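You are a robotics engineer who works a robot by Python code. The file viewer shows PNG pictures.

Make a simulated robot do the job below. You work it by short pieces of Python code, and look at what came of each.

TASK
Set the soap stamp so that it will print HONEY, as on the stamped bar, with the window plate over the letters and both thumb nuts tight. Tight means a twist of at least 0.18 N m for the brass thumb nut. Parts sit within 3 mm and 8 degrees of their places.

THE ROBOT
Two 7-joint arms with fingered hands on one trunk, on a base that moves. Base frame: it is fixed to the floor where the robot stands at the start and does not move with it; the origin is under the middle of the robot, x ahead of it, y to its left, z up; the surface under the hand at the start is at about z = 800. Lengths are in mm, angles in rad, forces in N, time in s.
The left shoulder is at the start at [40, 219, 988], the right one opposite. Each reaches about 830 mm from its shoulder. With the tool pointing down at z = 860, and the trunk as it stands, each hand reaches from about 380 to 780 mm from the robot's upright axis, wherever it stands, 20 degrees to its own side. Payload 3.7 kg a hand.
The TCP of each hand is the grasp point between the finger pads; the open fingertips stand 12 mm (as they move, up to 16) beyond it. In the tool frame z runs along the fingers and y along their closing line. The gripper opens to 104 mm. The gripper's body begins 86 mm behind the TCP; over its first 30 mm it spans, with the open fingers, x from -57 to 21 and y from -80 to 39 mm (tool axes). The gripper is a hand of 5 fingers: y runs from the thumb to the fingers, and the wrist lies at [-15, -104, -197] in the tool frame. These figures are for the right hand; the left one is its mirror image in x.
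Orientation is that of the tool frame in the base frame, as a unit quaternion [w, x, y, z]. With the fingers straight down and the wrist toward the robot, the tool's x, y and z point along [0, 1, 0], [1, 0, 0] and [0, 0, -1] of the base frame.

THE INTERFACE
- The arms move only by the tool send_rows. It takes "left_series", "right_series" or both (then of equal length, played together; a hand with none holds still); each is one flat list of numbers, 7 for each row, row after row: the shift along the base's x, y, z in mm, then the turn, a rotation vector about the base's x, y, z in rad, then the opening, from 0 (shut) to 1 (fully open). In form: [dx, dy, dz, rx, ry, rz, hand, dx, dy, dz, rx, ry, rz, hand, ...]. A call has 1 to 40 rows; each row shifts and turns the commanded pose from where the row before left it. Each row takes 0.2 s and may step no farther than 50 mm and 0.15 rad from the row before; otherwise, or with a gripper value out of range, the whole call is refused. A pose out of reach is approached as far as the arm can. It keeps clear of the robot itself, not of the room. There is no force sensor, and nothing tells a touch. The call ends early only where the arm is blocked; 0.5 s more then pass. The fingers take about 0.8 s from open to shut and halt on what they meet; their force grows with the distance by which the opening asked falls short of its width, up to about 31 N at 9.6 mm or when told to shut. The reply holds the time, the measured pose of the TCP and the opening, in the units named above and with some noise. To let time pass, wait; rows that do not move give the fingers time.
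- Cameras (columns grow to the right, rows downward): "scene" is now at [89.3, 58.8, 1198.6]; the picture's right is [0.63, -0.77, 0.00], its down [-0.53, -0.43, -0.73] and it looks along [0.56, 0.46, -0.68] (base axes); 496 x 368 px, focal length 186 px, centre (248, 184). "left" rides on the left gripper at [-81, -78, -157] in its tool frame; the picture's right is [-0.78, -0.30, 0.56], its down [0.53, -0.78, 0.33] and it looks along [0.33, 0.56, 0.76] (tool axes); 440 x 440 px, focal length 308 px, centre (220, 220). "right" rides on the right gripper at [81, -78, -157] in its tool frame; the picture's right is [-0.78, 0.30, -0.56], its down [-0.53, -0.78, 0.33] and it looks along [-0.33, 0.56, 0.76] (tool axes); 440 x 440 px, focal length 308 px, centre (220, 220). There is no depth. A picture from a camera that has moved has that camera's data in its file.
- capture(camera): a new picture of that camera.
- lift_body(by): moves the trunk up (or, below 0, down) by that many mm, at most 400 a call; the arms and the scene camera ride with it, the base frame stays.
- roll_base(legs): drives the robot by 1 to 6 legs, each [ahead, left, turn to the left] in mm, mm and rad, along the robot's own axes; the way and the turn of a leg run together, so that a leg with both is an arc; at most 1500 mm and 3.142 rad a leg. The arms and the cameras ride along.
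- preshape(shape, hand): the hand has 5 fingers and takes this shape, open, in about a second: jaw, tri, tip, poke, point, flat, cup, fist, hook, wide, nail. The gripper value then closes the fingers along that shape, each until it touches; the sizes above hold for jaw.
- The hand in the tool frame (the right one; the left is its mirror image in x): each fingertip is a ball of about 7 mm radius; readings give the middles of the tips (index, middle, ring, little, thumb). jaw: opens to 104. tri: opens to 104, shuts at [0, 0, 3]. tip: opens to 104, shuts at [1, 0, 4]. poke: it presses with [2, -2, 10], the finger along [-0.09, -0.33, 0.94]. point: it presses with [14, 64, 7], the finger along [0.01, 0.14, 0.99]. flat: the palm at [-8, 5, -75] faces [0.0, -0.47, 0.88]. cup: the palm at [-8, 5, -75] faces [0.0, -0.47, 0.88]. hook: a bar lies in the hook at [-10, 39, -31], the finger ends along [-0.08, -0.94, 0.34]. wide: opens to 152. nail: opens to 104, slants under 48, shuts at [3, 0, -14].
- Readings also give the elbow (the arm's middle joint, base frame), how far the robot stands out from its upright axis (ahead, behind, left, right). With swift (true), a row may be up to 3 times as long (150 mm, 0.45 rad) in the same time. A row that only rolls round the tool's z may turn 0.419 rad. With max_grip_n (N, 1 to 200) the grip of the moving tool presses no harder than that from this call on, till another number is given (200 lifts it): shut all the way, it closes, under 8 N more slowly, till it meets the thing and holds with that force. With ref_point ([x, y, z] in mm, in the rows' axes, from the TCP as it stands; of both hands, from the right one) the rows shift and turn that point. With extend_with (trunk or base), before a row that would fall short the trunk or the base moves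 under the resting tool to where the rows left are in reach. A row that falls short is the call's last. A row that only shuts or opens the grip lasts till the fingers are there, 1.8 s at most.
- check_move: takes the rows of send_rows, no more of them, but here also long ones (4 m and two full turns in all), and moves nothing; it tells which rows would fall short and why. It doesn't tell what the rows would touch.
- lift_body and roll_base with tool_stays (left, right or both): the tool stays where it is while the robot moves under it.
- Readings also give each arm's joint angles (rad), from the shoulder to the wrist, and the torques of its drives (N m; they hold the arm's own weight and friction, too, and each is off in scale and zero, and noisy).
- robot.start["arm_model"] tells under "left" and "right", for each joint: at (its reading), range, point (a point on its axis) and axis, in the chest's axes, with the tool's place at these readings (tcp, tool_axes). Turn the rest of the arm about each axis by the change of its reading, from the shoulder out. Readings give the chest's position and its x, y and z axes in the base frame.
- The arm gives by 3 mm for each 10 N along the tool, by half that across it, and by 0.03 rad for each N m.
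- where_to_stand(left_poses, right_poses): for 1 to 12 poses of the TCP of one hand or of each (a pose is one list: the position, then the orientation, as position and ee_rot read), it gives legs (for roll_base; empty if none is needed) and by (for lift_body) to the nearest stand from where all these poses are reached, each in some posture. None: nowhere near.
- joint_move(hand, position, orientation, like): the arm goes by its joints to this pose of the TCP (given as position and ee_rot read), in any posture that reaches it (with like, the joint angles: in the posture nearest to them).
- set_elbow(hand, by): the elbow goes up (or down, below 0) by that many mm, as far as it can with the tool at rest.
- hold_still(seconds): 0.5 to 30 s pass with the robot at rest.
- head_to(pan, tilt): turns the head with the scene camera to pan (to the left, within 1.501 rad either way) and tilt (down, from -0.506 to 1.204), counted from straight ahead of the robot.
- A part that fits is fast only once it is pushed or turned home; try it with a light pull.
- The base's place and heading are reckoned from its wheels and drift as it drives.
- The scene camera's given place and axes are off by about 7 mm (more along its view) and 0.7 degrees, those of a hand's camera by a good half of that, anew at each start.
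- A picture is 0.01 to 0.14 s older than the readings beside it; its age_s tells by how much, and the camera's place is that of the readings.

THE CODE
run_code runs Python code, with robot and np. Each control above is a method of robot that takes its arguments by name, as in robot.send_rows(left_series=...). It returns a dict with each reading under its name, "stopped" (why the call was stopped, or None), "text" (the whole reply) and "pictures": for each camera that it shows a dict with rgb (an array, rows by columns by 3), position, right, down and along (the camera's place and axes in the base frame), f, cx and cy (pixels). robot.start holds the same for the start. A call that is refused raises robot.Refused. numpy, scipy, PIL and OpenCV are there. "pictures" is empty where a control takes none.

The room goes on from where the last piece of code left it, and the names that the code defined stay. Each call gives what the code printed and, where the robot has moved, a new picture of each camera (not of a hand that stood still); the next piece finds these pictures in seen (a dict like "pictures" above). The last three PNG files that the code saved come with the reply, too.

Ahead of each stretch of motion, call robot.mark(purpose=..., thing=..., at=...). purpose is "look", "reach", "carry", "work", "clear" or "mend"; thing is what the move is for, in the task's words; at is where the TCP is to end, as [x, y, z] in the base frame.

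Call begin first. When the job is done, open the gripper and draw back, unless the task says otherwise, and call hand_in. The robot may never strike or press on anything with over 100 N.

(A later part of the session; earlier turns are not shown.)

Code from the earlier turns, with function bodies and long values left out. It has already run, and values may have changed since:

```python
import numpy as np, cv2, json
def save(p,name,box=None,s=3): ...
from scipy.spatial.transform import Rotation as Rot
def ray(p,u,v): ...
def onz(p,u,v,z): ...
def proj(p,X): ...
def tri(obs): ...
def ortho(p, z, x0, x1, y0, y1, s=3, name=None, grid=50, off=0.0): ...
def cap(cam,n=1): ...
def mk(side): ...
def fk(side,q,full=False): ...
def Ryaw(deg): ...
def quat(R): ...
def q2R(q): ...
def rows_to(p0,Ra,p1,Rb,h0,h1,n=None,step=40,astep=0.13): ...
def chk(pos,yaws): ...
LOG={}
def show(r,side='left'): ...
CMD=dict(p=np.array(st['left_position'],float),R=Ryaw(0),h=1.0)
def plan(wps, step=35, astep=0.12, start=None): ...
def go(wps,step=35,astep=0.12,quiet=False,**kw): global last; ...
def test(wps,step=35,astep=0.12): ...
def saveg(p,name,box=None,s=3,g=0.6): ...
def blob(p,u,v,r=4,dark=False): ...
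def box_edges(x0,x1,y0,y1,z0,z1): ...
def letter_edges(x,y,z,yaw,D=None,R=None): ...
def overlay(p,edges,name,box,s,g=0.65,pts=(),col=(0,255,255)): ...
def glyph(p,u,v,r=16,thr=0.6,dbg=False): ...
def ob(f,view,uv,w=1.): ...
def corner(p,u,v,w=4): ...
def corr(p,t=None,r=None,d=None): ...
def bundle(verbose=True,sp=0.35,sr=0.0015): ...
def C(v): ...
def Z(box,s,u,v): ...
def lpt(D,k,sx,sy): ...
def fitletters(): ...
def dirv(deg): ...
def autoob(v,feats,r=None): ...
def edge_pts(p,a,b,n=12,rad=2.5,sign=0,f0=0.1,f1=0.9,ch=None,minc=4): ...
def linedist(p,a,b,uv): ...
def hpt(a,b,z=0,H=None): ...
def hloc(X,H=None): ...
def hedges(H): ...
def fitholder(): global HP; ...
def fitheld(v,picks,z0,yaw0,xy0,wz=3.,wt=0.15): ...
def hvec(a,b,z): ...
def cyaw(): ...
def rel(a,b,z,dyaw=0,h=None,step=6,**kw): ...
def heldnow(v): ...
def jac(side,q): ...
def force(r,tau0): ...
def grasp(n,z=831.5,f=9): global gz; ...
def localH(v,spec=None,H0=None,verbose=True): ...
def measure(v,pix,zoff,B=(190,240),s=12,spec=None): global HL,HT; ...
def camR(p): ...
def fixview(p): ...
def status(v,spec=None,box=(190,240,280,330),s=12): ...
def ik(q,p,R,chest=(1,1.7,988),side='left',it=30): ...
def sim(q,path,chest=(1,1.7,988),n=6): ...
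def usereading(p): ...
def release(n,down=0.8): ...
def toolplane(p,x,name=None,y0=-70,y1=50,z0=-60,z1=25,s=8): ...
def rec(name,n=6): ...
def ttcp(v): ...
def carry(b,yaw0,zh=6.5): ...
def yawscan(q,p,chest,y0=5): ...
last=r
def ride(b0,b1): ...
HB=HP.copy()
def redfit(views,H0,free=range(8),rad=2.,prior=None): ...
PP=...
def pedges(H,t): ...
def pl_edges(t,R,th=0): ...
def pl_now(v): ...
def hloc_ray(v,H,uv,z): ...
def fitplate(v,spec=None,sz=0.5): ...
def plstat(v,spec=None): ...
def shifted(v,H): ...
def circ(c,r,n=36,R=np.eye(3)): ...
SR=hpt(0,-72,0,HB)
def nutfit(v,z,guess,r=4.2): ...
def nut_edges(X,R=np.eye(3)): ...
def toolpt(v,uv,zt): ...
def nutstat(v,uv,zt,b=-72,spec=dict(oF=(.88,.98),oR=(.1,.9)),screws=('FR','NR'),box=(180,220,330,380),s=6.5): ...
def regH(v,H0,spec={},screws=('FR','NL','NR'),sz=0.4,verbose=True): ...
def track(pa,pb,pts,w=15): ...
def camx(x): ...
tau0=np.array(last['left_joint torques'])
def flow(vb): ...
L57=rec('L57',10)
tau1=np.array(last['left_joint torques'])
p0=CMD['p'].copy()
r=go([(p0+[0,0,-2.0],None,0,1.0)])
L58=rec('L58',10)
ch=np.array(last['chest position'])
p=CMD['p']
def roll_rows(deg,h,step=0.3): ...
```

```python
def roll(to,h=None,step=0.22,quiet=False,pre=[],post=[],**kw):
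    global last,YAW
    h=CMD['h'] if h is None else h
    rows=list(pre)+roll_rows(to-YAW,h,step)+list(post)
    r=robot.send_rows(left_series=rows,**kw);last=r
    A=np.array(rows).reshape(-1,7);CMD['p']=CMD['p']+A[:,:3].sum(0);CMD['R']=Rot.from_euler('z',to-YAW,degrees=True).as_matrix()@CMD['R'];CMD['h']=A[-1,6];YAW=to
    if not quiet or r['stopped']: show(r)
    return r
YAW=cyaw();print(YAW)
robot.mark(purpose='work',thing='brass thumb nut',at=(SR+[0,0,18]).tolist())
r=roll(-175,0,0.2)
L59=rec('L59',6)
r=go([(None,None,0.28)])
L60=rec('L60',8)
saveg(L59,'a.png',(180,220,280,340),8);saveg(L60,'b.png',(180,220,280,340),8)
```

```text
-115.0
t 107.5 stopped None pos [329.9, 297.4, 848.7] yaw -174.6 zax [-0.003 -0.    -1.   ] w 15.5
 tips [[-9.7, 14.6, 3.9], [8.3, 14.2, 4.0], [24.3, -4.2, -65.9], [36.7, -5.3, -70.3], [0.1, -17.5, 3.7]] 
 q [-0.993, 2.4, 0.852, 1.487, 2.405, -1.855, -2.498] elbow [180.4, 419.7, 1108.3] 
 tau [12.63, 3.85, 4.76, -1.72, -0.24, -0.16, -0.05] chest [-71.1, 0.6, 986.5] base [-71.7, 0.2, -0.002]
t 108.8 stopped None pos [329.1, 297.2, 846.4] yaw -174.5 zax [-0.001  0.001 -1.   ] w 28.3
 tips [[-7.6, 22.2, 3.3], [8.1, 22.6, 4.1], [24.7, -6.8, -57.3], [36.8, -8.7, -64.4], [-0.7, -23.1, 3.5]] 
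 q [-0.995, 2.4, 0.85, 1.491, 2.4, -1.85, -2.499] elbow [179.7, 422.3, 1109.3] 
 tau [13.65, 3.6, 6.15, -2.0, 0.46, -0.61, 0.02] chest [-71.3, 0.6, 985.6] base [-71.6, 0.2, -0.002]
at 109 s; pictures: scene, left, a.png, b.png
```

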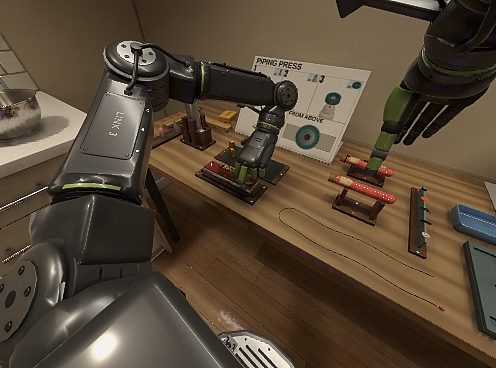

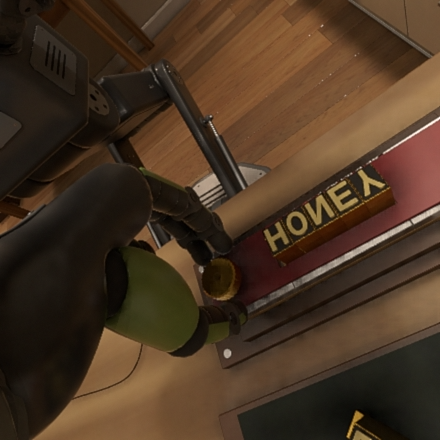

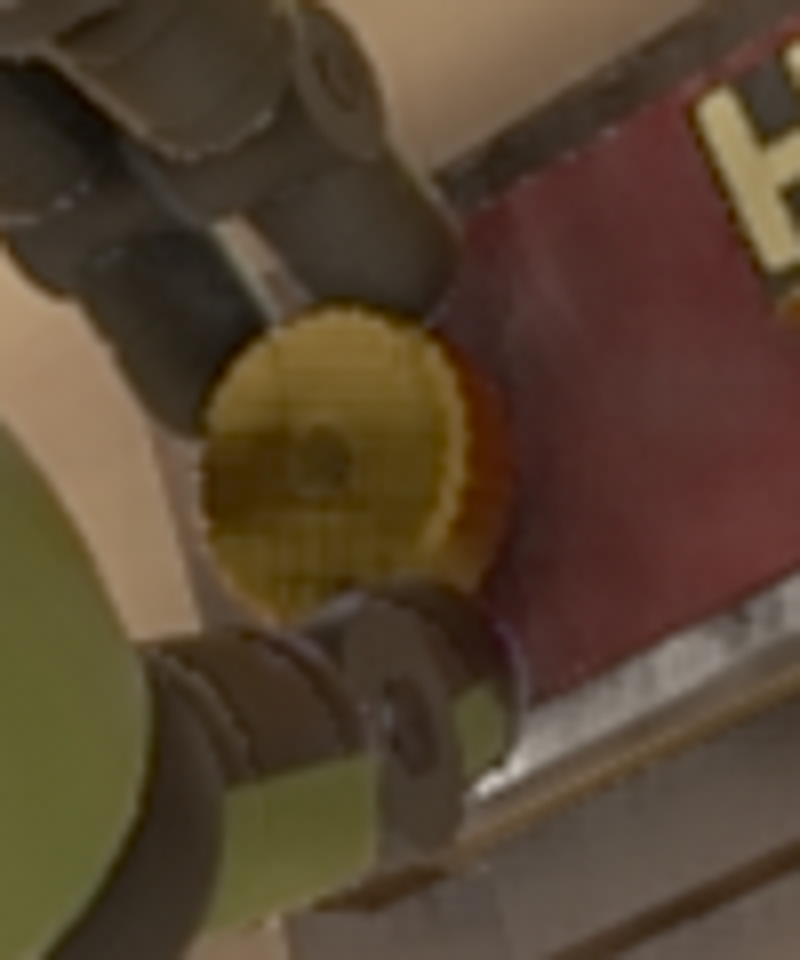

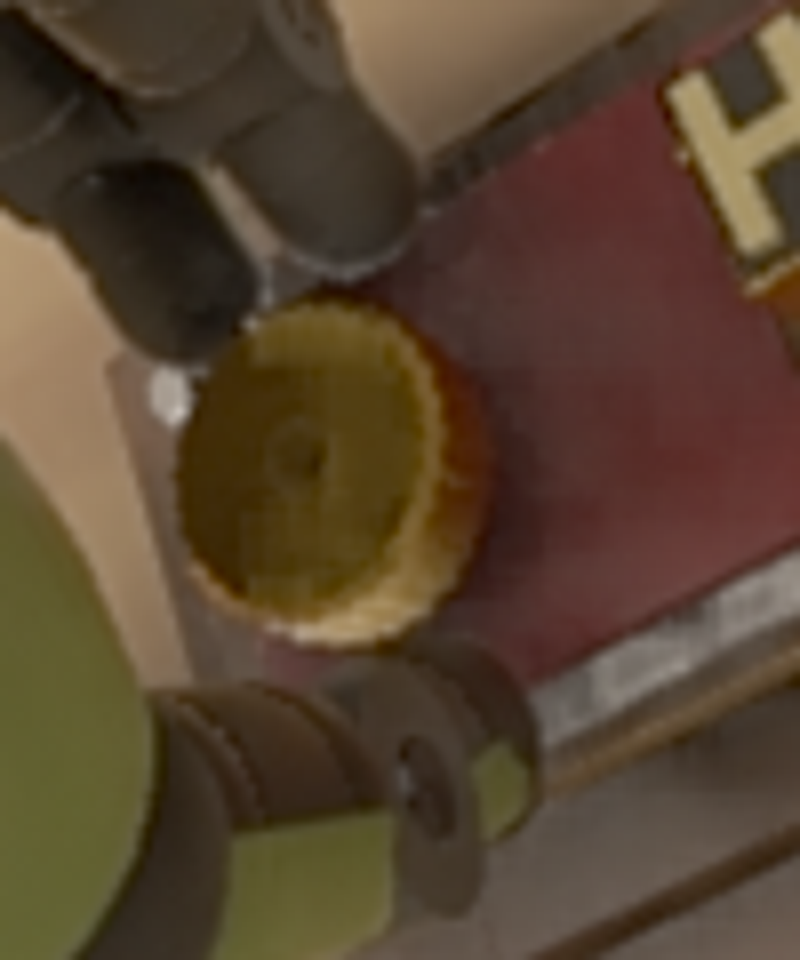

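```python
def nutz(v,b=-72,spec=None,screws=('FR',),z0=17,name='a.png',box=(180,200,330,370),s=6,H0=None,uv=None):
    H=regH(v,HB if H0 is None else H0,spec or dict(oF=(.3,.85),oN=(.25,.8)),screws,verbose=False);p=C(v)
    if uv is None:
        uv=proj(p,hpt(0,b,z0,H));uv=blob(p,*uv,6.5,True);uv=blob(p,*uv,5.5,True)
    zz=np.arange(8,26,.05);d=[np.linalg.norm(proj(p,hpt(0,b,z,H))-uv) for z in zz];z=zz[np.argmin(d)]
    print(v,'nut top z %.2f miss %.2f px'%(z,min(d)),'tcp',(hloc(LOG[v]['tcp'],H)-[0,b,0]).round(1),'H',H[:4].round(1))
    if name: overlay(p,nut_edges(hpt(0,b,z,H))+list(hedges(H).values())[4:],name,box,s)
    return z
nutz('L60')
r=roll(60,0.28,0.24)
L61=rec('L61',6);nutz('L61',spec=dict(oF=(.88,.98),oR=(.1,.9)),screws=('FR','NR'),name='b.png')
```

```text
L60 nut top z 25.60 miss 5.18 px tcp [-0.4  1.2 16. ] H [322.4 367.6 830.4   5.7]
t 113.0 stopped None pos [329.8, 297.1, 846.5] yaw 60.6 zax [ 0.002  0.001 -1.   ] w 27.7
 tips [[-7.6, 22.2, 3.3], [8.1, 22.6, 4.1], [24.7, -6.9, -55.0], [36.5, -9.2, -62.2], [-0.7, -23.1, 3.5]] 
 q [-0.609, 2.372, 0.635, 2.248, 1.466, -1.471, 2.271] elbow [117.6, 434.3, 1172.8] 
 tau [9.44, 6.38, 4.57, -2.07, -0.52, -0.56, -0.01] chest [-71.9, 1.9, 988.1] base [-71.6, 0.2, -0.002]
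L61 nut top z 19.55 miss 0.24 px tcp [-1.1 -0.3 16.1] H [323.6 369.1 830.4   5.8]
at 113 s; pictures: scene, left, a.png, b.png
```

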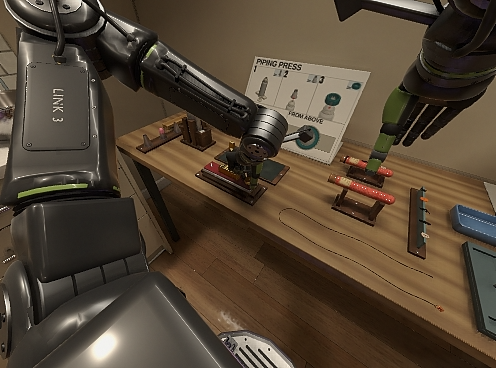

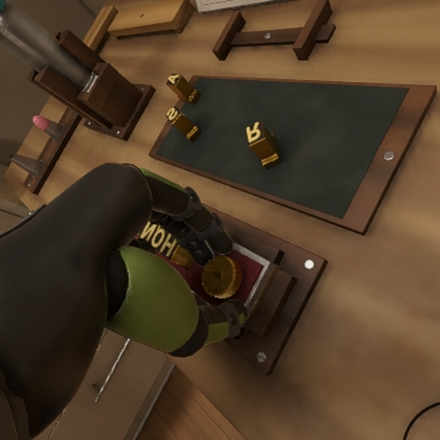

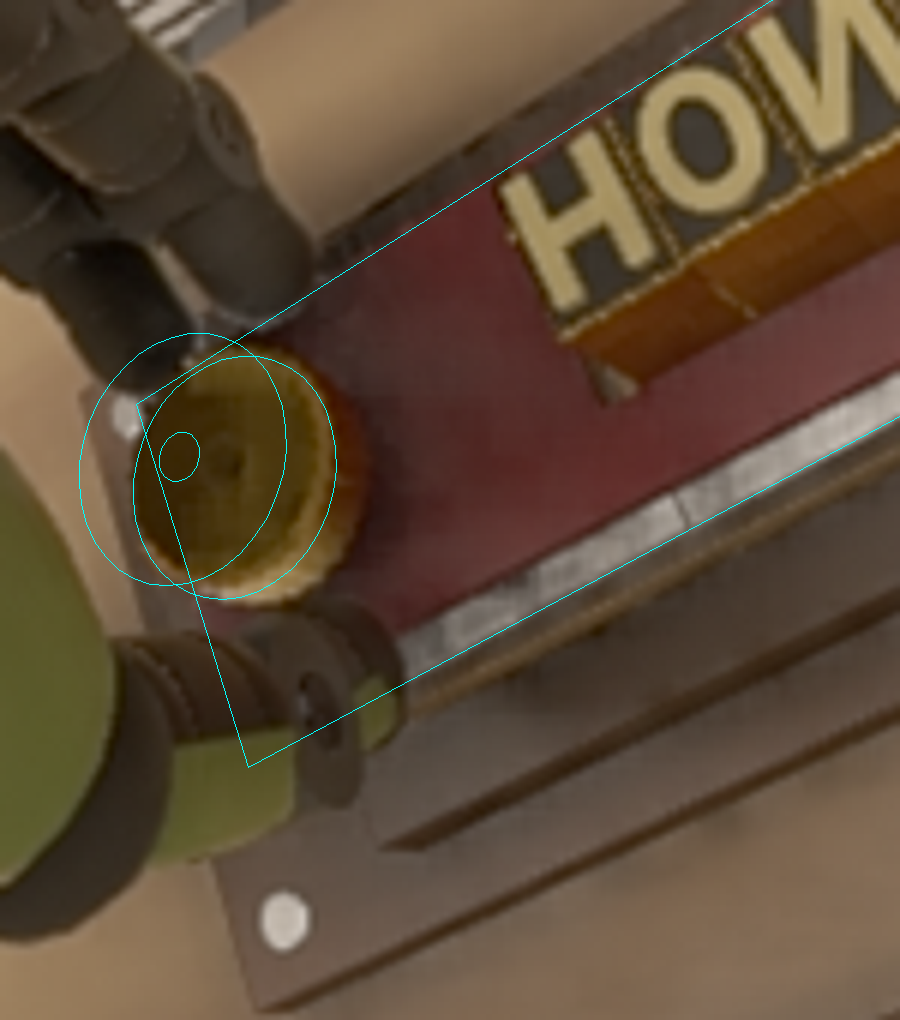

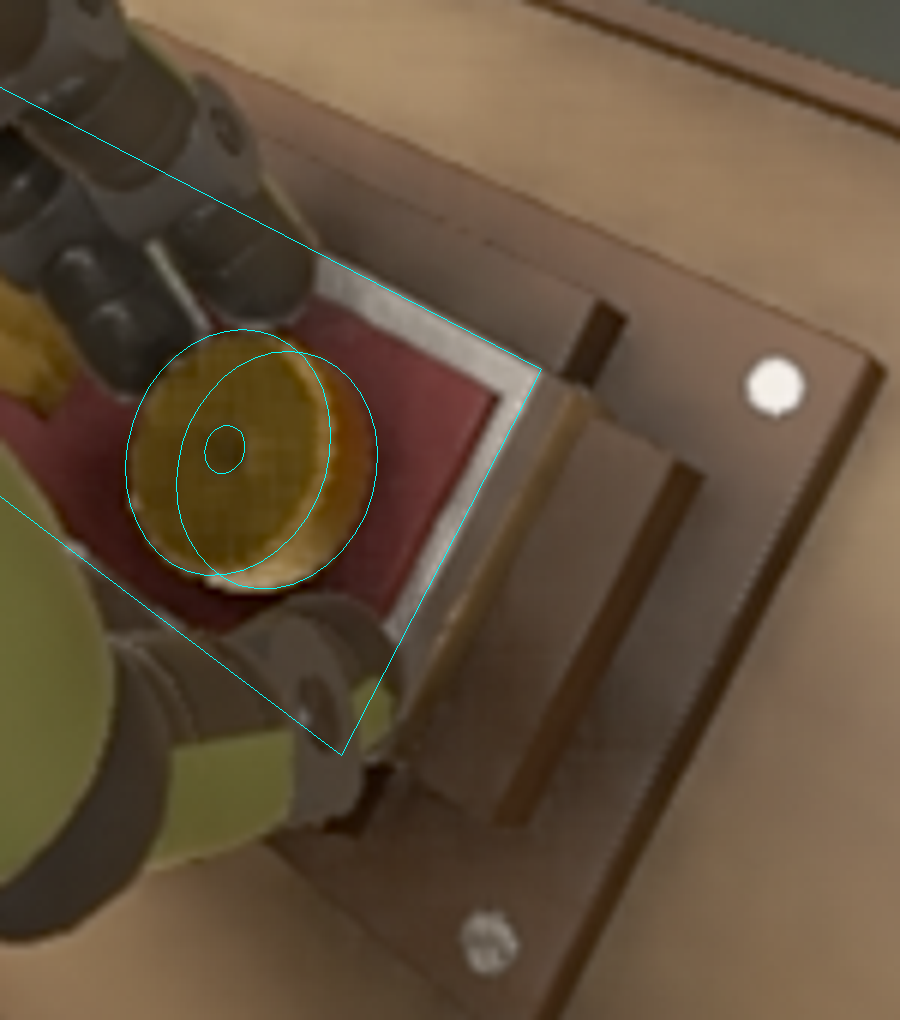

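```python
def stroke(hi=60,lo=-175,f=10,dz=0,tag=None,back=True,op=0.28):
    r=roll(lo,0,0.24,pre=[0,0,0,0,0,0,0.0],max_grip_n=f,quiet=True)
    print('end of stroke: t',r['t'],'pos',r['left_position'],'yaw err %.2f'%((np.degrees(np.arctan2(q2R(r['left_ee_rot'])[1,1],q2R(r['left_ee_rot'])[0,1]))-lo+180)%360-180),'w',r['left_gripper_width'],'tau',r['left_joint torques'])
    if tag: rec(tag+'e',4)
    if back:
        r=roll(hi,op,0.26,pre=[0,0,0,0,0,0,op]+([0,0,dz,0,0,0,op] if dz else []),quiet=True)
        print('back: pos',r['left_position'],'w',r['left_gripper_width'],'tau',r['left_joint torques'])
        if tag: rec(tag,6)
stroke(tag='R1')
def nutshift(va,vb,uvn=(221,277),fix=((309,264),(262,357),(389,156),(325,260))):
    A,B_=LOG[va],LOG[vb]
    def g(p): return np.float32(p['rgb'][...,1]-0.6*p['rgb'][...,2])
    s=8;c=np.array(uvn,int)
    Ta=cv2.resize(g(A)[c[1]-22:c[1]+22,c[0]-22:c[0]+22],None,fx=s,fy=s,interpolation=cv2.INTER_CUBIC)
    Tb=cv2.resize(g(B_)[c[1]-32:c[1]+32,c[0]-32:c[0]+32],None,fx=s,fy=s,interpolation=cv2.INTER_CUBIC)
    m=cv2.matchTemplate(Tb,Ta,cv2.TM_CCOEFF_NORMED);j=np.unravel_index(m.argmax(),m.shape);d=np.array([j[1],j[0]])/s-10
    f=track(A,B_,fix,13)-np.array(fix)
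    print('nut px shift',d,'score %.2f'%m.max(),'fixed',f.round(2).tolist(),'=> sank %.2f mm'%((d-f[:2].mean(0))@np.array([0.87,0.35])/(0.87**2+0.35**2)))
nutshift('L61','R1')
saveg(LOG['R1e'],'a.png',(180,220,280,340),8);saveg(LOG['R1'],'b.png',(180,200,330,370),6)
```

```text
end of stroke: t 117.5 pos [329.6, 297.6, 846.8] yaw err 0.27 w 15.9 tau [13.47, 4.16, 5.69, -2.01, 0.1, -0.89, 0.06]
back: pos [329.1, 297.4, 847.1] w 26.6 tau [10.31, 5.3, 4.85, -1.5, -0.52, -0.49, -0.04]
nut px shift [-0.125  2.875] score 0.95 fixed [[-1.07, 0.56], [-0.54, 0.98], [-2.2, 0.2], [-1.13, 0.67]] => sank 1.51 mm
at 122 s; pictures: scene, a.png, b.png
```

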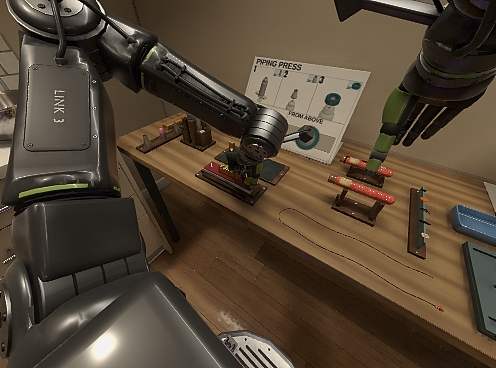

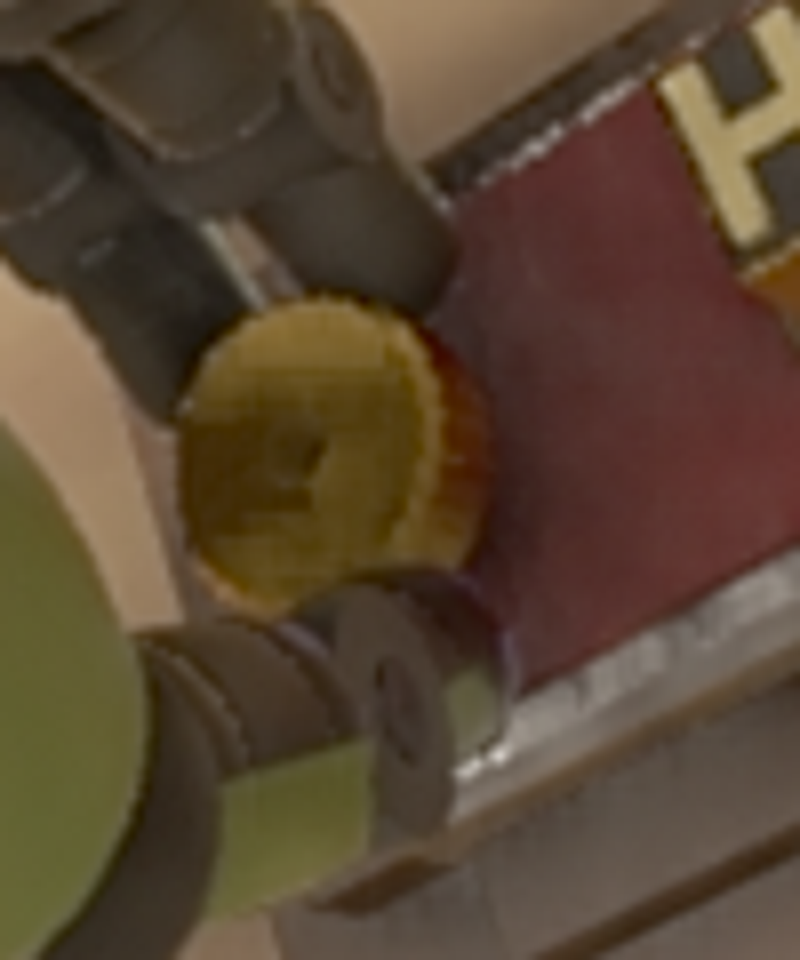

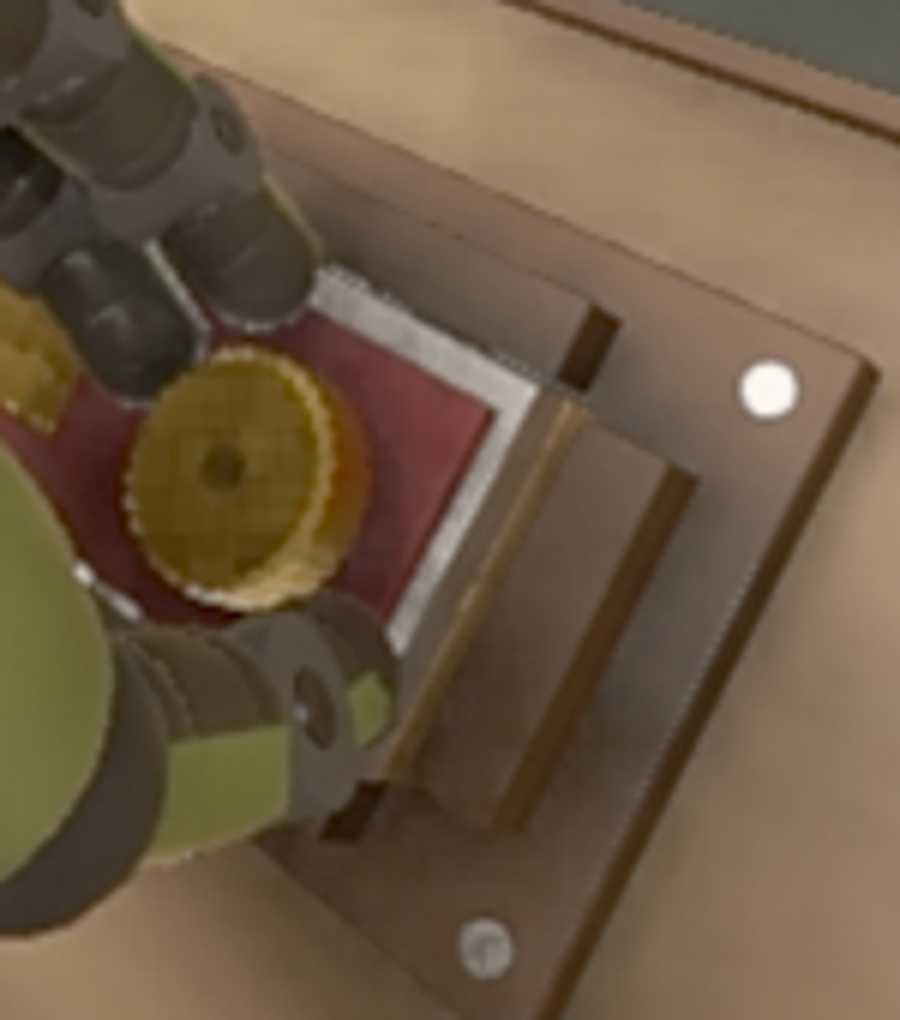

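```python
def nutshift(va,vb,uvn=(218,278),fix=((263,267),(268,263),(309,264))):
    A,B_=LOG[va],LOG[vb]
    def g(p): return np.float32(p['rgb'][...,1]-0.6*p['rgb'][...,2])
    s=8;c=np.array(uvn,int)
    Ta=cv2.resize(g(A)[c[1]-20:c[1]+22,c[0]-20:c[0]+24],None,fx=s,fy=s,interpolation=cv2.INTER_CUBIC)
    Tb=cv2.resize(g(B_)[c[1]-30:c[1]+32,c[0]-30:c[0]+34],None,fx=s,fy=s,interpolation=cv2.INTER_CUBIC)
    m=cv2.matchTemplate(Tb,Ta,cv2.TM_CCOEFF_NORMED);j=np.unravel_index(m.argmax(),m.shape);d=np.array([j[1],j[0]])/s-10
    f=track(A,B_,fix,9)-np.array(fix)
    print(' ',va,vb,'nut px',d,'score %.2f'%m.max(),'fixed',f.round(2).tolist(),'=> sank %.2f mm'%((d-f[:2].mean(0))@np.array([0.87,0.35])/(0.87**2+0.35**2)))
nutshift('L61','R1')
for k in (2,3,4):
    stroke(tag='R%d'%k,op=0.30);nutshift('R1','R%d'%k)
saveg(LOG['R4e'],'a.png',(180,220,280,340),8);saveg(LOG['R4'],'b.png',(180,200,330,370),6)
```

```text
L61 R1 nut px [-0.125  3.   ] score 0.96 fixed [[-0.54, 2.51], [-0.58, 2.34], [-1.08, 0.57]] => sank 0.66 mm
end of stroke: t 126.9 pos [330.9, 298.7, 846.9] yaw err 0.11 w 14.9 tau [13.95, 4.73, 5.88, -1.57, 0.29, -0.68, 0.06]
back: pos [330.5, 298.9, 846.9] w 32.3 tau [10.35, 5.15, 4.22, -1.6, -0.37, -0.64, 0.0]
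  R1 R2 nut px [1.125 0.875] score 0.97 fixed [[0.93, 0.86], [1.09, 0.83], [0.97, 1.26]] => sank 0.12 mm
end of stroke: t 136.1 pos [330.3, 297.1, 845.8] yaw err -0.06 w 18.6 tau [14.21, 4.2, 5.91, -1.55, 0.04, -0.78, 0.03]
back: pos [330.5, 297.8, 846.4] w 31.4 tau [10.28, 5.58, 4.89, -2.26, -0.54, -0.52, 0.01]
  R1 R3 nut px [ 0.875 -0.75 ] score 0.95 fixed [[-0.06, -1.15], [0.17, -1.0], [0.66, 0.08]] => sank 0.94 mm
end of stroke: t 145.9 pos [330.2, 297.1, 846.4] yaw err 0.19 w 15.8 tau [14.04, 4.34, 5.84, -1.98, 0.12, -0.75, 0.11]
back: pos [329.4, 295.7, 846.9] w 32.5 tau [9.33, 5.81, 5.19, -2.07, -0.27, -0.55, -0.01]
  R1 R4 nut px [1.    0.375] score 0.95 fixed [[-0.18, -0.13], [-0.04, -0.04], [0.6, 0.2]] => sank 1.28 mm
at 151 s; pictures: scene, left, a.png, b.png
```

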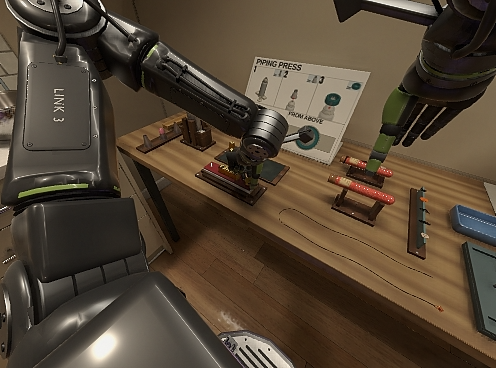

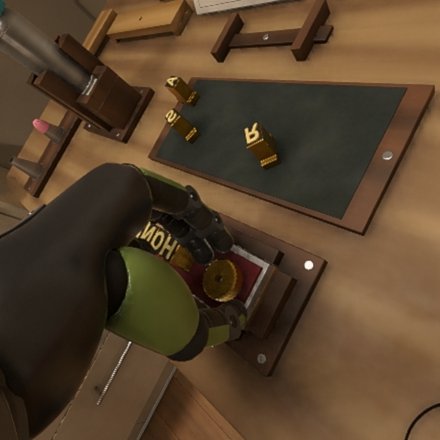

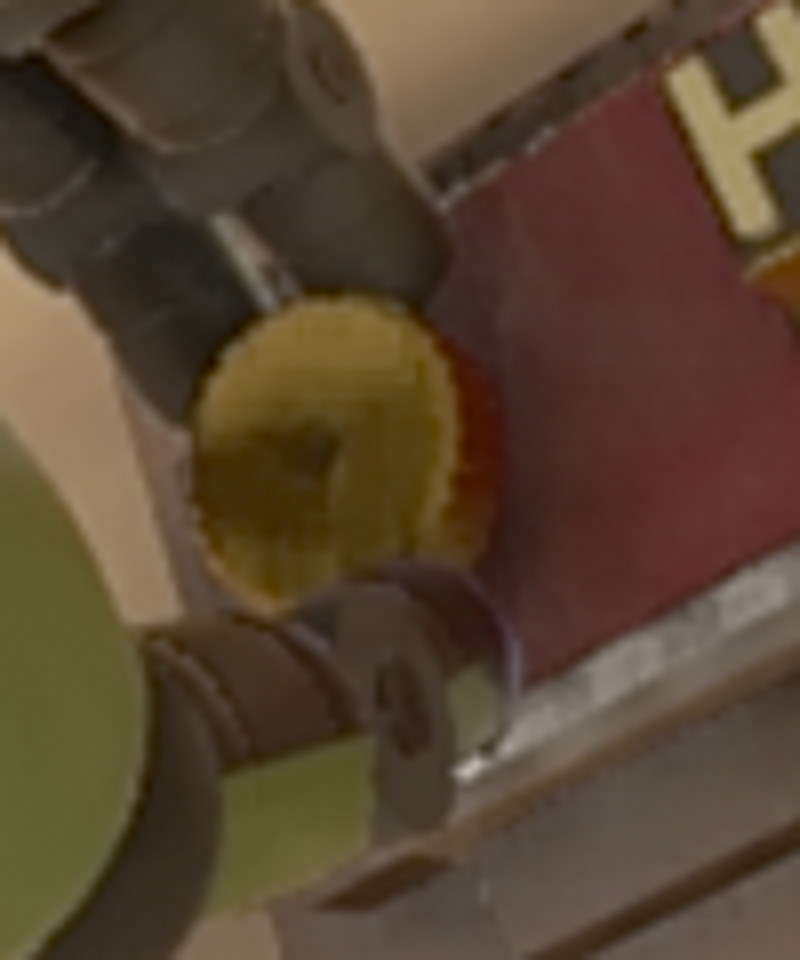

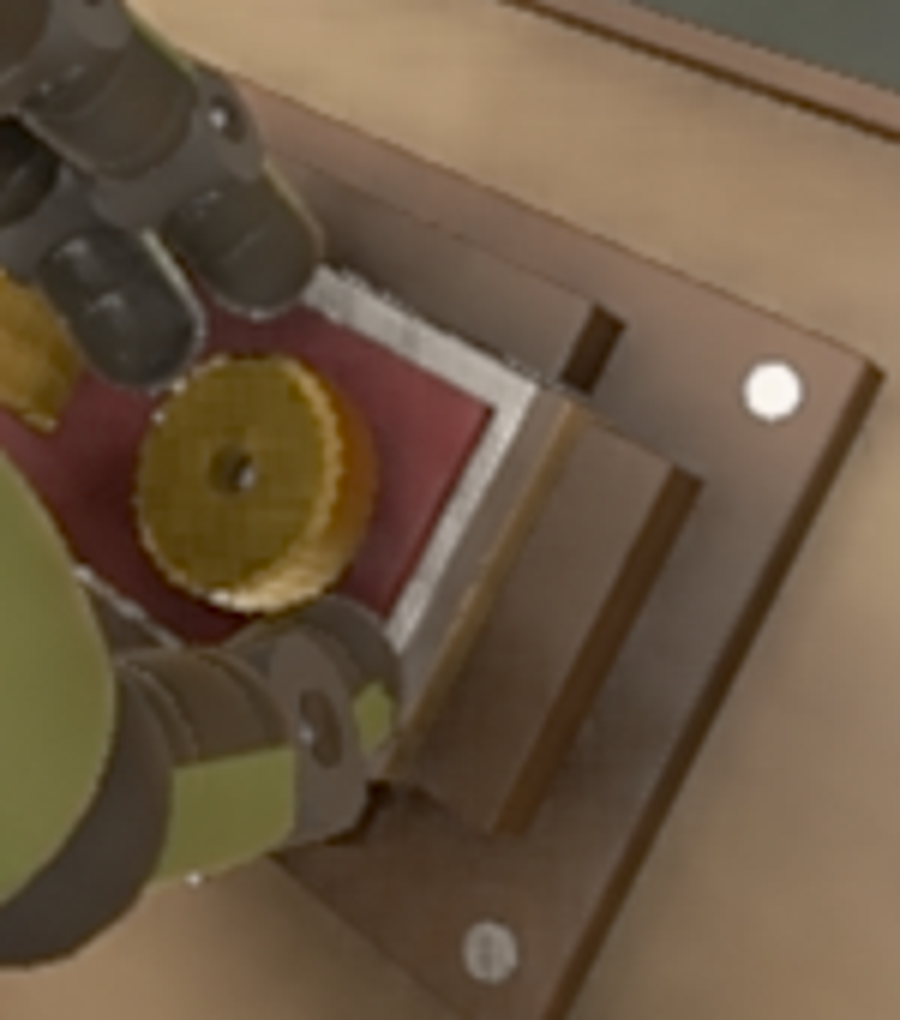

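```python
for k in (5,6,7,8):
    stroke(tag='R%d'%k,op=0.30,dz=-0.4);nutshift('R4','R%d'%k)
    print('  ',np.round(LOG['R%de'%k]['tips'][[0,1,4]],1).tolist())
saveg(LOG['R8e'],'a.png',(180,220,280,340),8);saveg(LOG['R8'],'b.png',(180,200,330,370),6)
nutz('R8',spec=dict(oF=(.88,.98),oR=(.1,.9)),screws=(),name='c.png',uv=None) if False else None
```

```text
end of stroke: t 155.4 pos [330.0, 297.8, 846.1] yaw err -0.06 w 16.6 tau [14.52, 5.23, 6.68, -1.83, 0.47, -0.21, -0.01]
back: pos [330.0, 297.4, 846.5] w 29.9 tau [10.21, 4.97, 4.43, -1.61, -0.42, -0.61, -0.05]
  R4 R5 nut px [ 0.5   -0.625] score 0.97 fixed [[-0.02, -0.82], [-0.01, -0.66], [-0.37, -0.38]] => sank 0.55 mm
   [[-9.2, 14.5, 4.2], [9.2, 14.2, 4.2], [-0.3, -17.8, 2.1]]
end of stroke: t 165.2 pos [329.7, 297.9, 846.3] yaw err -0.22 w 16.9 tau [14.65, 4.53, 6.09, -1.82, 0.08, -0.49, 0.05]
back: pos [329.9, 297.4, 846.0] w 28.5 tau [9.78, 5.18, 4.08, -2.07, -0.23, -0.36, -0.07]
  R4 R6 nut px [0.    0.375] score 0.96 fixed [[-1.05, -0.26], [-0.84, 0.1], [-0.89, 0.29]] => sank 1.12 mm
   [[-8.4, 13.9, 3.7], [9.5, 14.6, 4.2], [0.0, -18.5, 2.6]]
end of stroke: t 174.4 pos [328.2, 296.6, 845.1] yaw err 0.35 w 16.9 tau [12.87, 6.26, 7.12, -0.53, 1.39, -0.02, -0.29]
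back: pos [330.1, 295.9, 846.2] w 32.0 tau [10.32, 5.33, 4.52, -2.12, -0.34, -0.62, -0.04]
  R4 R7 nut px [-0.375  0.   ] score 0.96 fixed [[-1.29, -0.92], [-1.73, -0.3], [-2.02, -0.76]] => sank 1.36 mm
   [[-7.6, 13.5, 4.2], [9.0, 15.0, 4.2], [-4.4, -17.6, 3.0]]
end of stroke: t 183.6 pos [331.5, 289.3, 846.5] yaw err 0.26 w 13.4 tau [13.54, -0.66, 1.0, -2.45, -2.47, -2.82, 0.34]
back: pos [336.8, 296.4, 847.4] w 32.5 tau [6.51, 3.61, 0.38, 1.75, 3.38, -2.36, -0.34]
  R4 R8 nut px [-6.75   8.375] score 0.60 fixed [[-8.5, -29.97], [-9.45, 7.98], [-7.68, 7.65]] => sank 9.91 mm
   [[-10.1, 18.3, 4.6], [8.1, 5.2, 2.0], [2.1, -14.7, 1.7]]
at 189 s; pictures: scene, left, a.png, b.png
```

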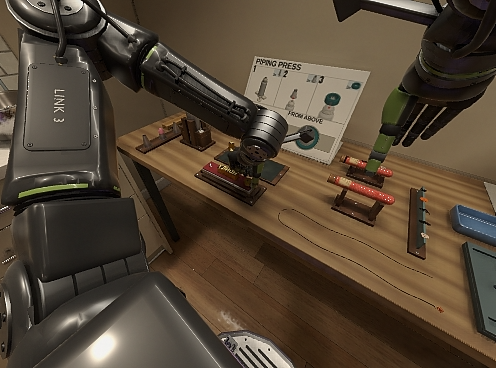

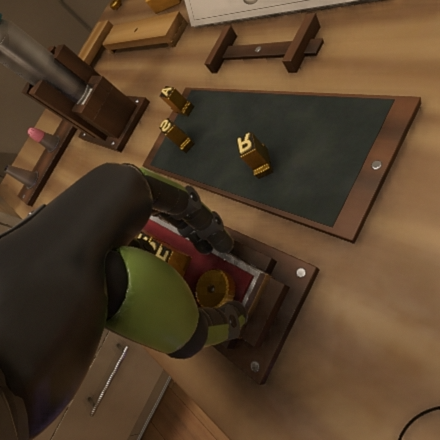

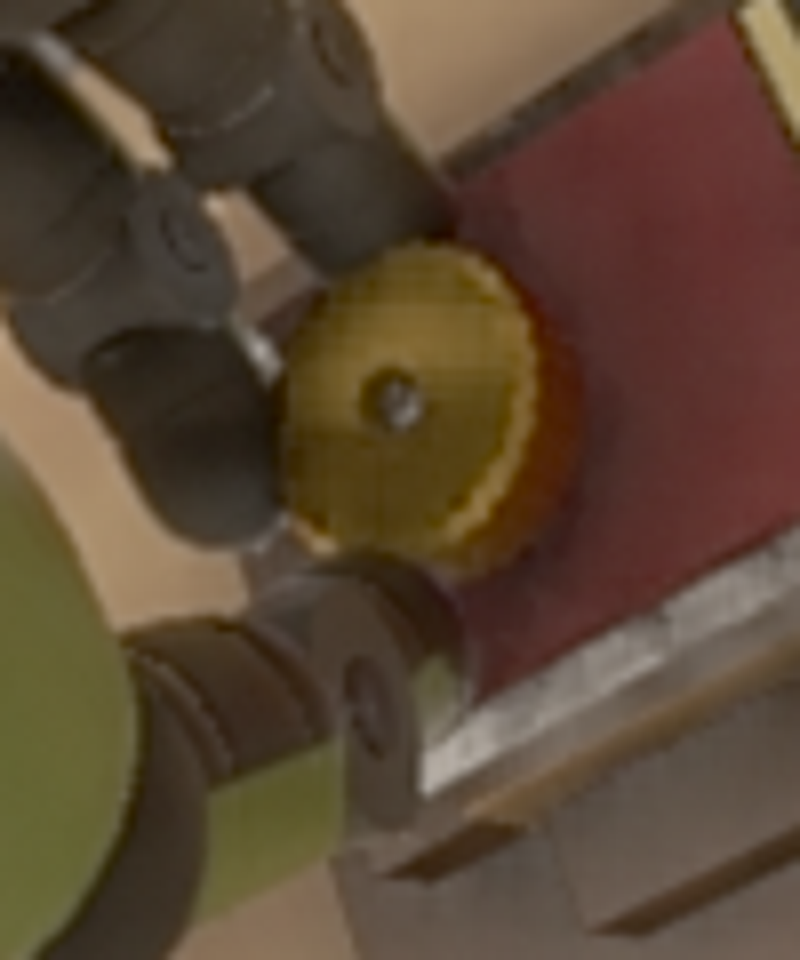

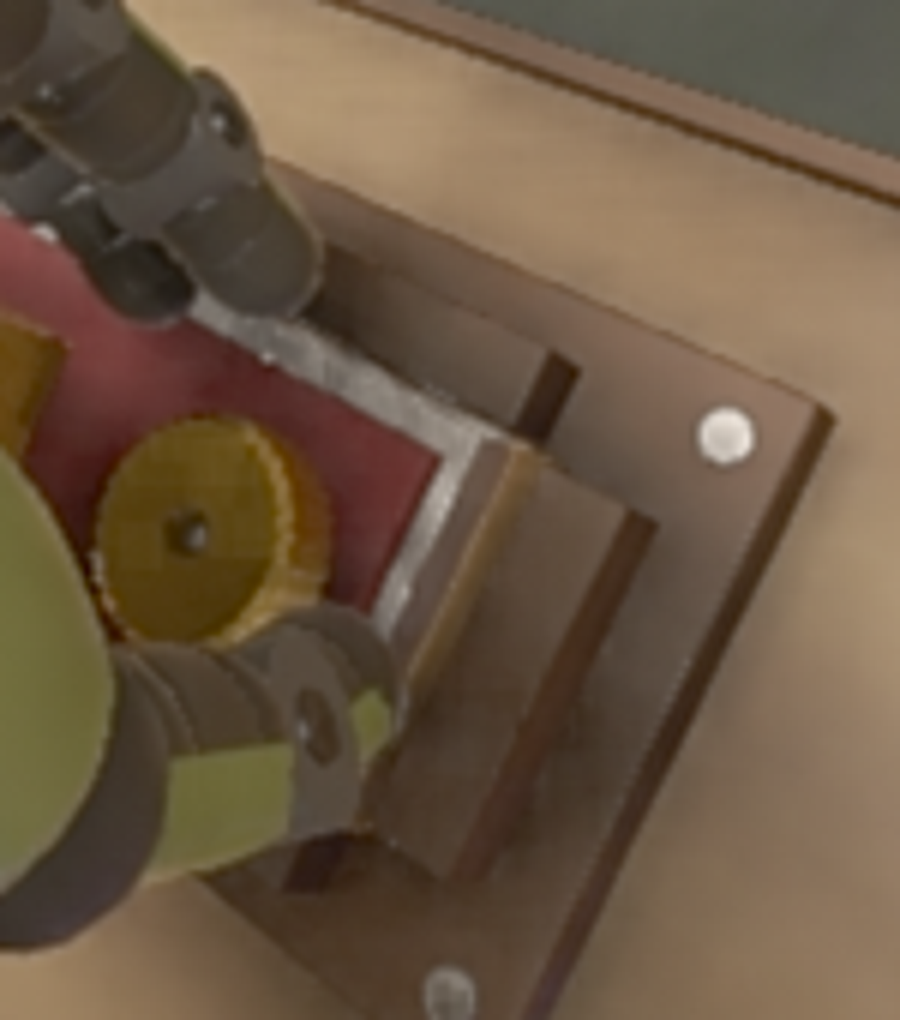

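```python
import inspect
rec('M0',8)
saveg(LOG['M0'],'a.png',None,2.2,0.7)
saveg(LOG['M0'],'b.png',(130,190,380,400),4.5,0.7)
s=cap('scene',8)
uv=proj(s,[323,340,835]);print(uv)
saveg(s,'c.png',(int(uv[0])-60,int(uv[1])-50,int(uv[0])+60,int(uv[1])+40),8,0.7)
```

```text
[238.81718761 178.00815388]
at 189 s; pictures: a.png, b.png, c.png
```

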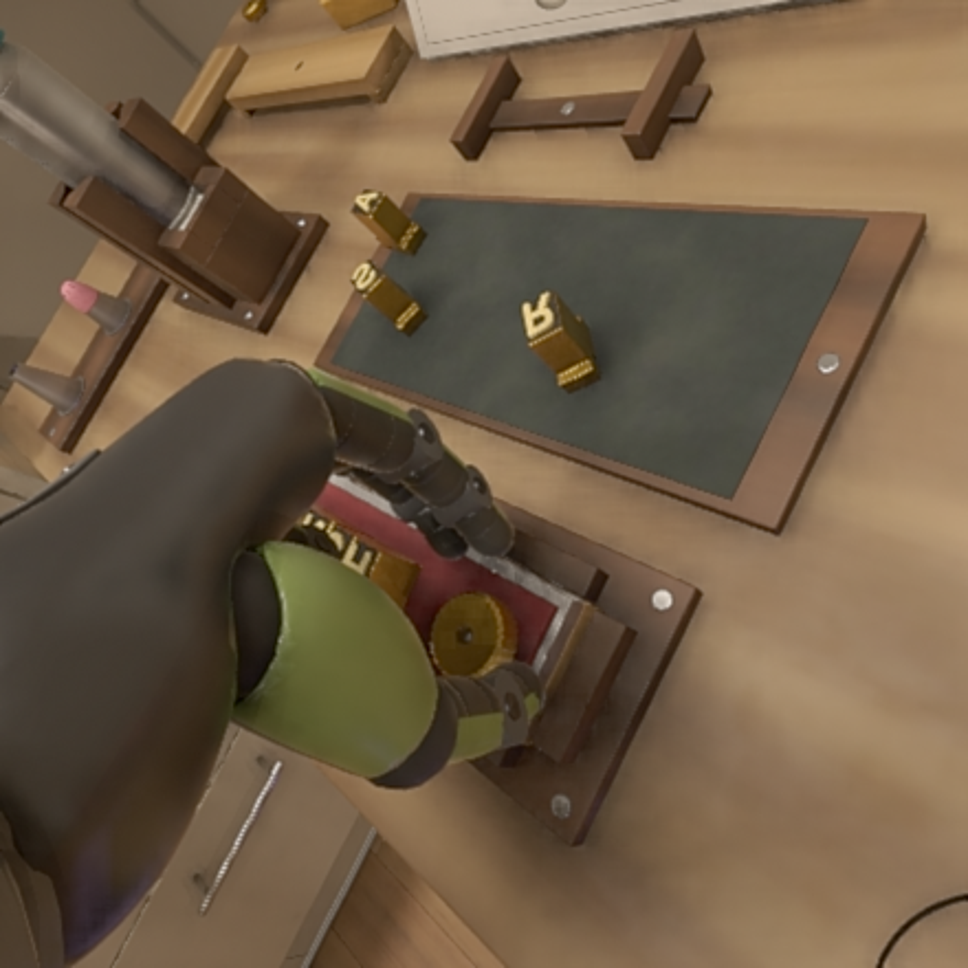

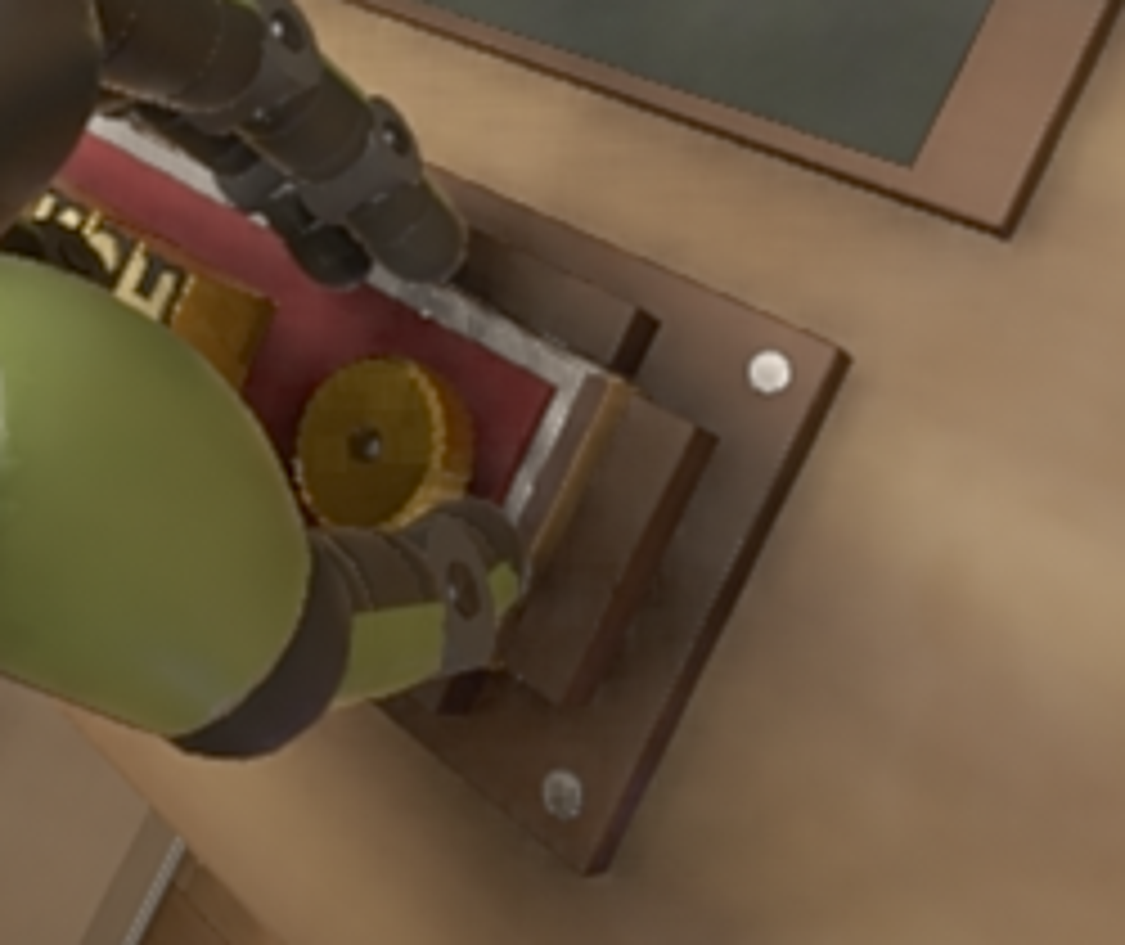

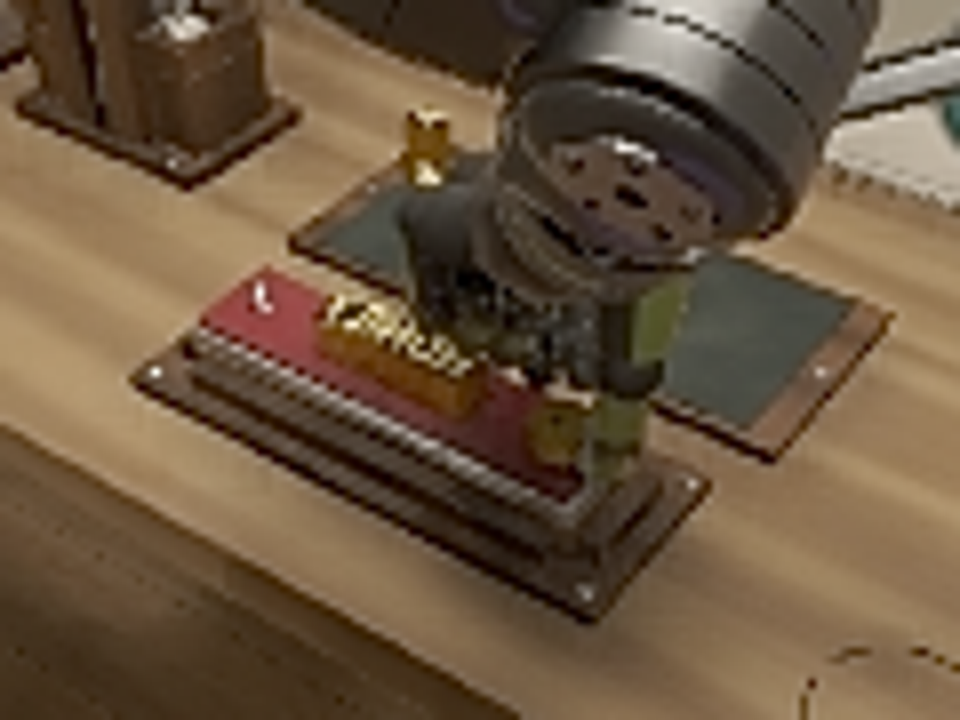

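```python
print(PP,HB)
r=last
J=jac('left',r['left_joint angles']);print(J.round(3))
d=np.array(r['left_joint torques'])-np.array([10.2,5.2,4.5,-1.9,-0.4,-0.55,0])
w=np.linalg.lstsq(J,d,rcond=None)[0];print(w.round(2), (J@w-d).round(2))
print(force(r,np.array([10.2,5.2,4.5,-1.9,-0.4,-0.55,0])))
R=q2R(r['left_ee_rot']);print(R.round(3))
for t in r['left_fingertips']: print(hloc(np.array(r['left_position'])+R@t,HB).round(1))
print(hedges(HB).keys(), {k:[hloc(x,HB).round(1) for x in v] for k,v in hedges(HB).items()})
saveg(LOG['R7'],'a.png',(130,190,380,400),4.5,0.7)
saveg(LOG['R8e'],'b.png',(130,190,380,400),4.5,0.7)
saveg(LOG['R7e'],'c.png',(130,190,380,400),4.5,0.7)
```

```text
[542.59409456 435.79223842 820.1537484    5.66761141  71.94097809
  19.66038233  40.20445158 175.79489582] [323.5        369.1        830.3          5.75        71.06437005
  27.19890819  45.55581744 179.3209956 ]
[[ 0.139 -0.001  0.366  0.    -1.    -0.002]
 [ 0.044 -0.097  0.062  0.818  0.001 -0.576]
 [ 0.142 -0.272  0.224 -0.412 -0.697 -0.586]
 [-0.295 -0.121 -0.148  0.166  0.575 -0.801]
 [-0.189 -0.053 -0.092 -0.44   0.77   0.462]
 [ 0.079 -0.201 -0.057 -0.852 -0.196 -0.485]
 [ 0.036 -0.008  0.01  -0.328 -0.523  0.787]]
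[-12.51   2.43  -2.25  -0.21   1.12   0.85] [ 0.01  0.01 -0.01 -0.    0.    0.01  0.  ]
[-14.    4.7  -4.6]
[[-0.858  0.513  0.018]
 [ 0.513  0.858  0.005]
 [-0.013  0.014 -1.   ]]
[ 27.3 -60.9  13.1]
[ 19.6 -46.   13.4]
[-18.5 -65.   71.6]
[-28.5 -58.4  78.8]
[ -8.4 -92.4  13.8]
dict_keys(['cN', 'cF', 'cR', 'cL', 'oN', 'oF', 'oR', 'oL']) {'cN': [array([-13.6,  35.5,   0. ]), array([-13.6, -35.5,   0. ])], 'cF': [array([13.6, 35.5,  0. ]), array([ 13.6, -35.5,   0. ])], 'cR': [array([-13.6, -35.5,   0. ]), array([ 13.6, -35.5,   0. ])], 'cL': [array([-13.6,  35.5,   0. ]), array([13.6, 35.5,  0. ])], 'oN': [array([-22.8,  89.7,   0. ]), array([-22.8, -89.7,   0. ])], 'oF': [array([22.8, 89.7,  0. ]), array([ 22.8, -89.7,   0. ])], 'oR': [array([-22.8, -89.7,   0. ]), array([ 22.8, -89.7,   0. ])], 'oL': [array([-22.8,  89.7,   0. ]), array([22.8, 89.7,  0. ])]}
at 189 s; pictures: a.png, b.png, c.png
```

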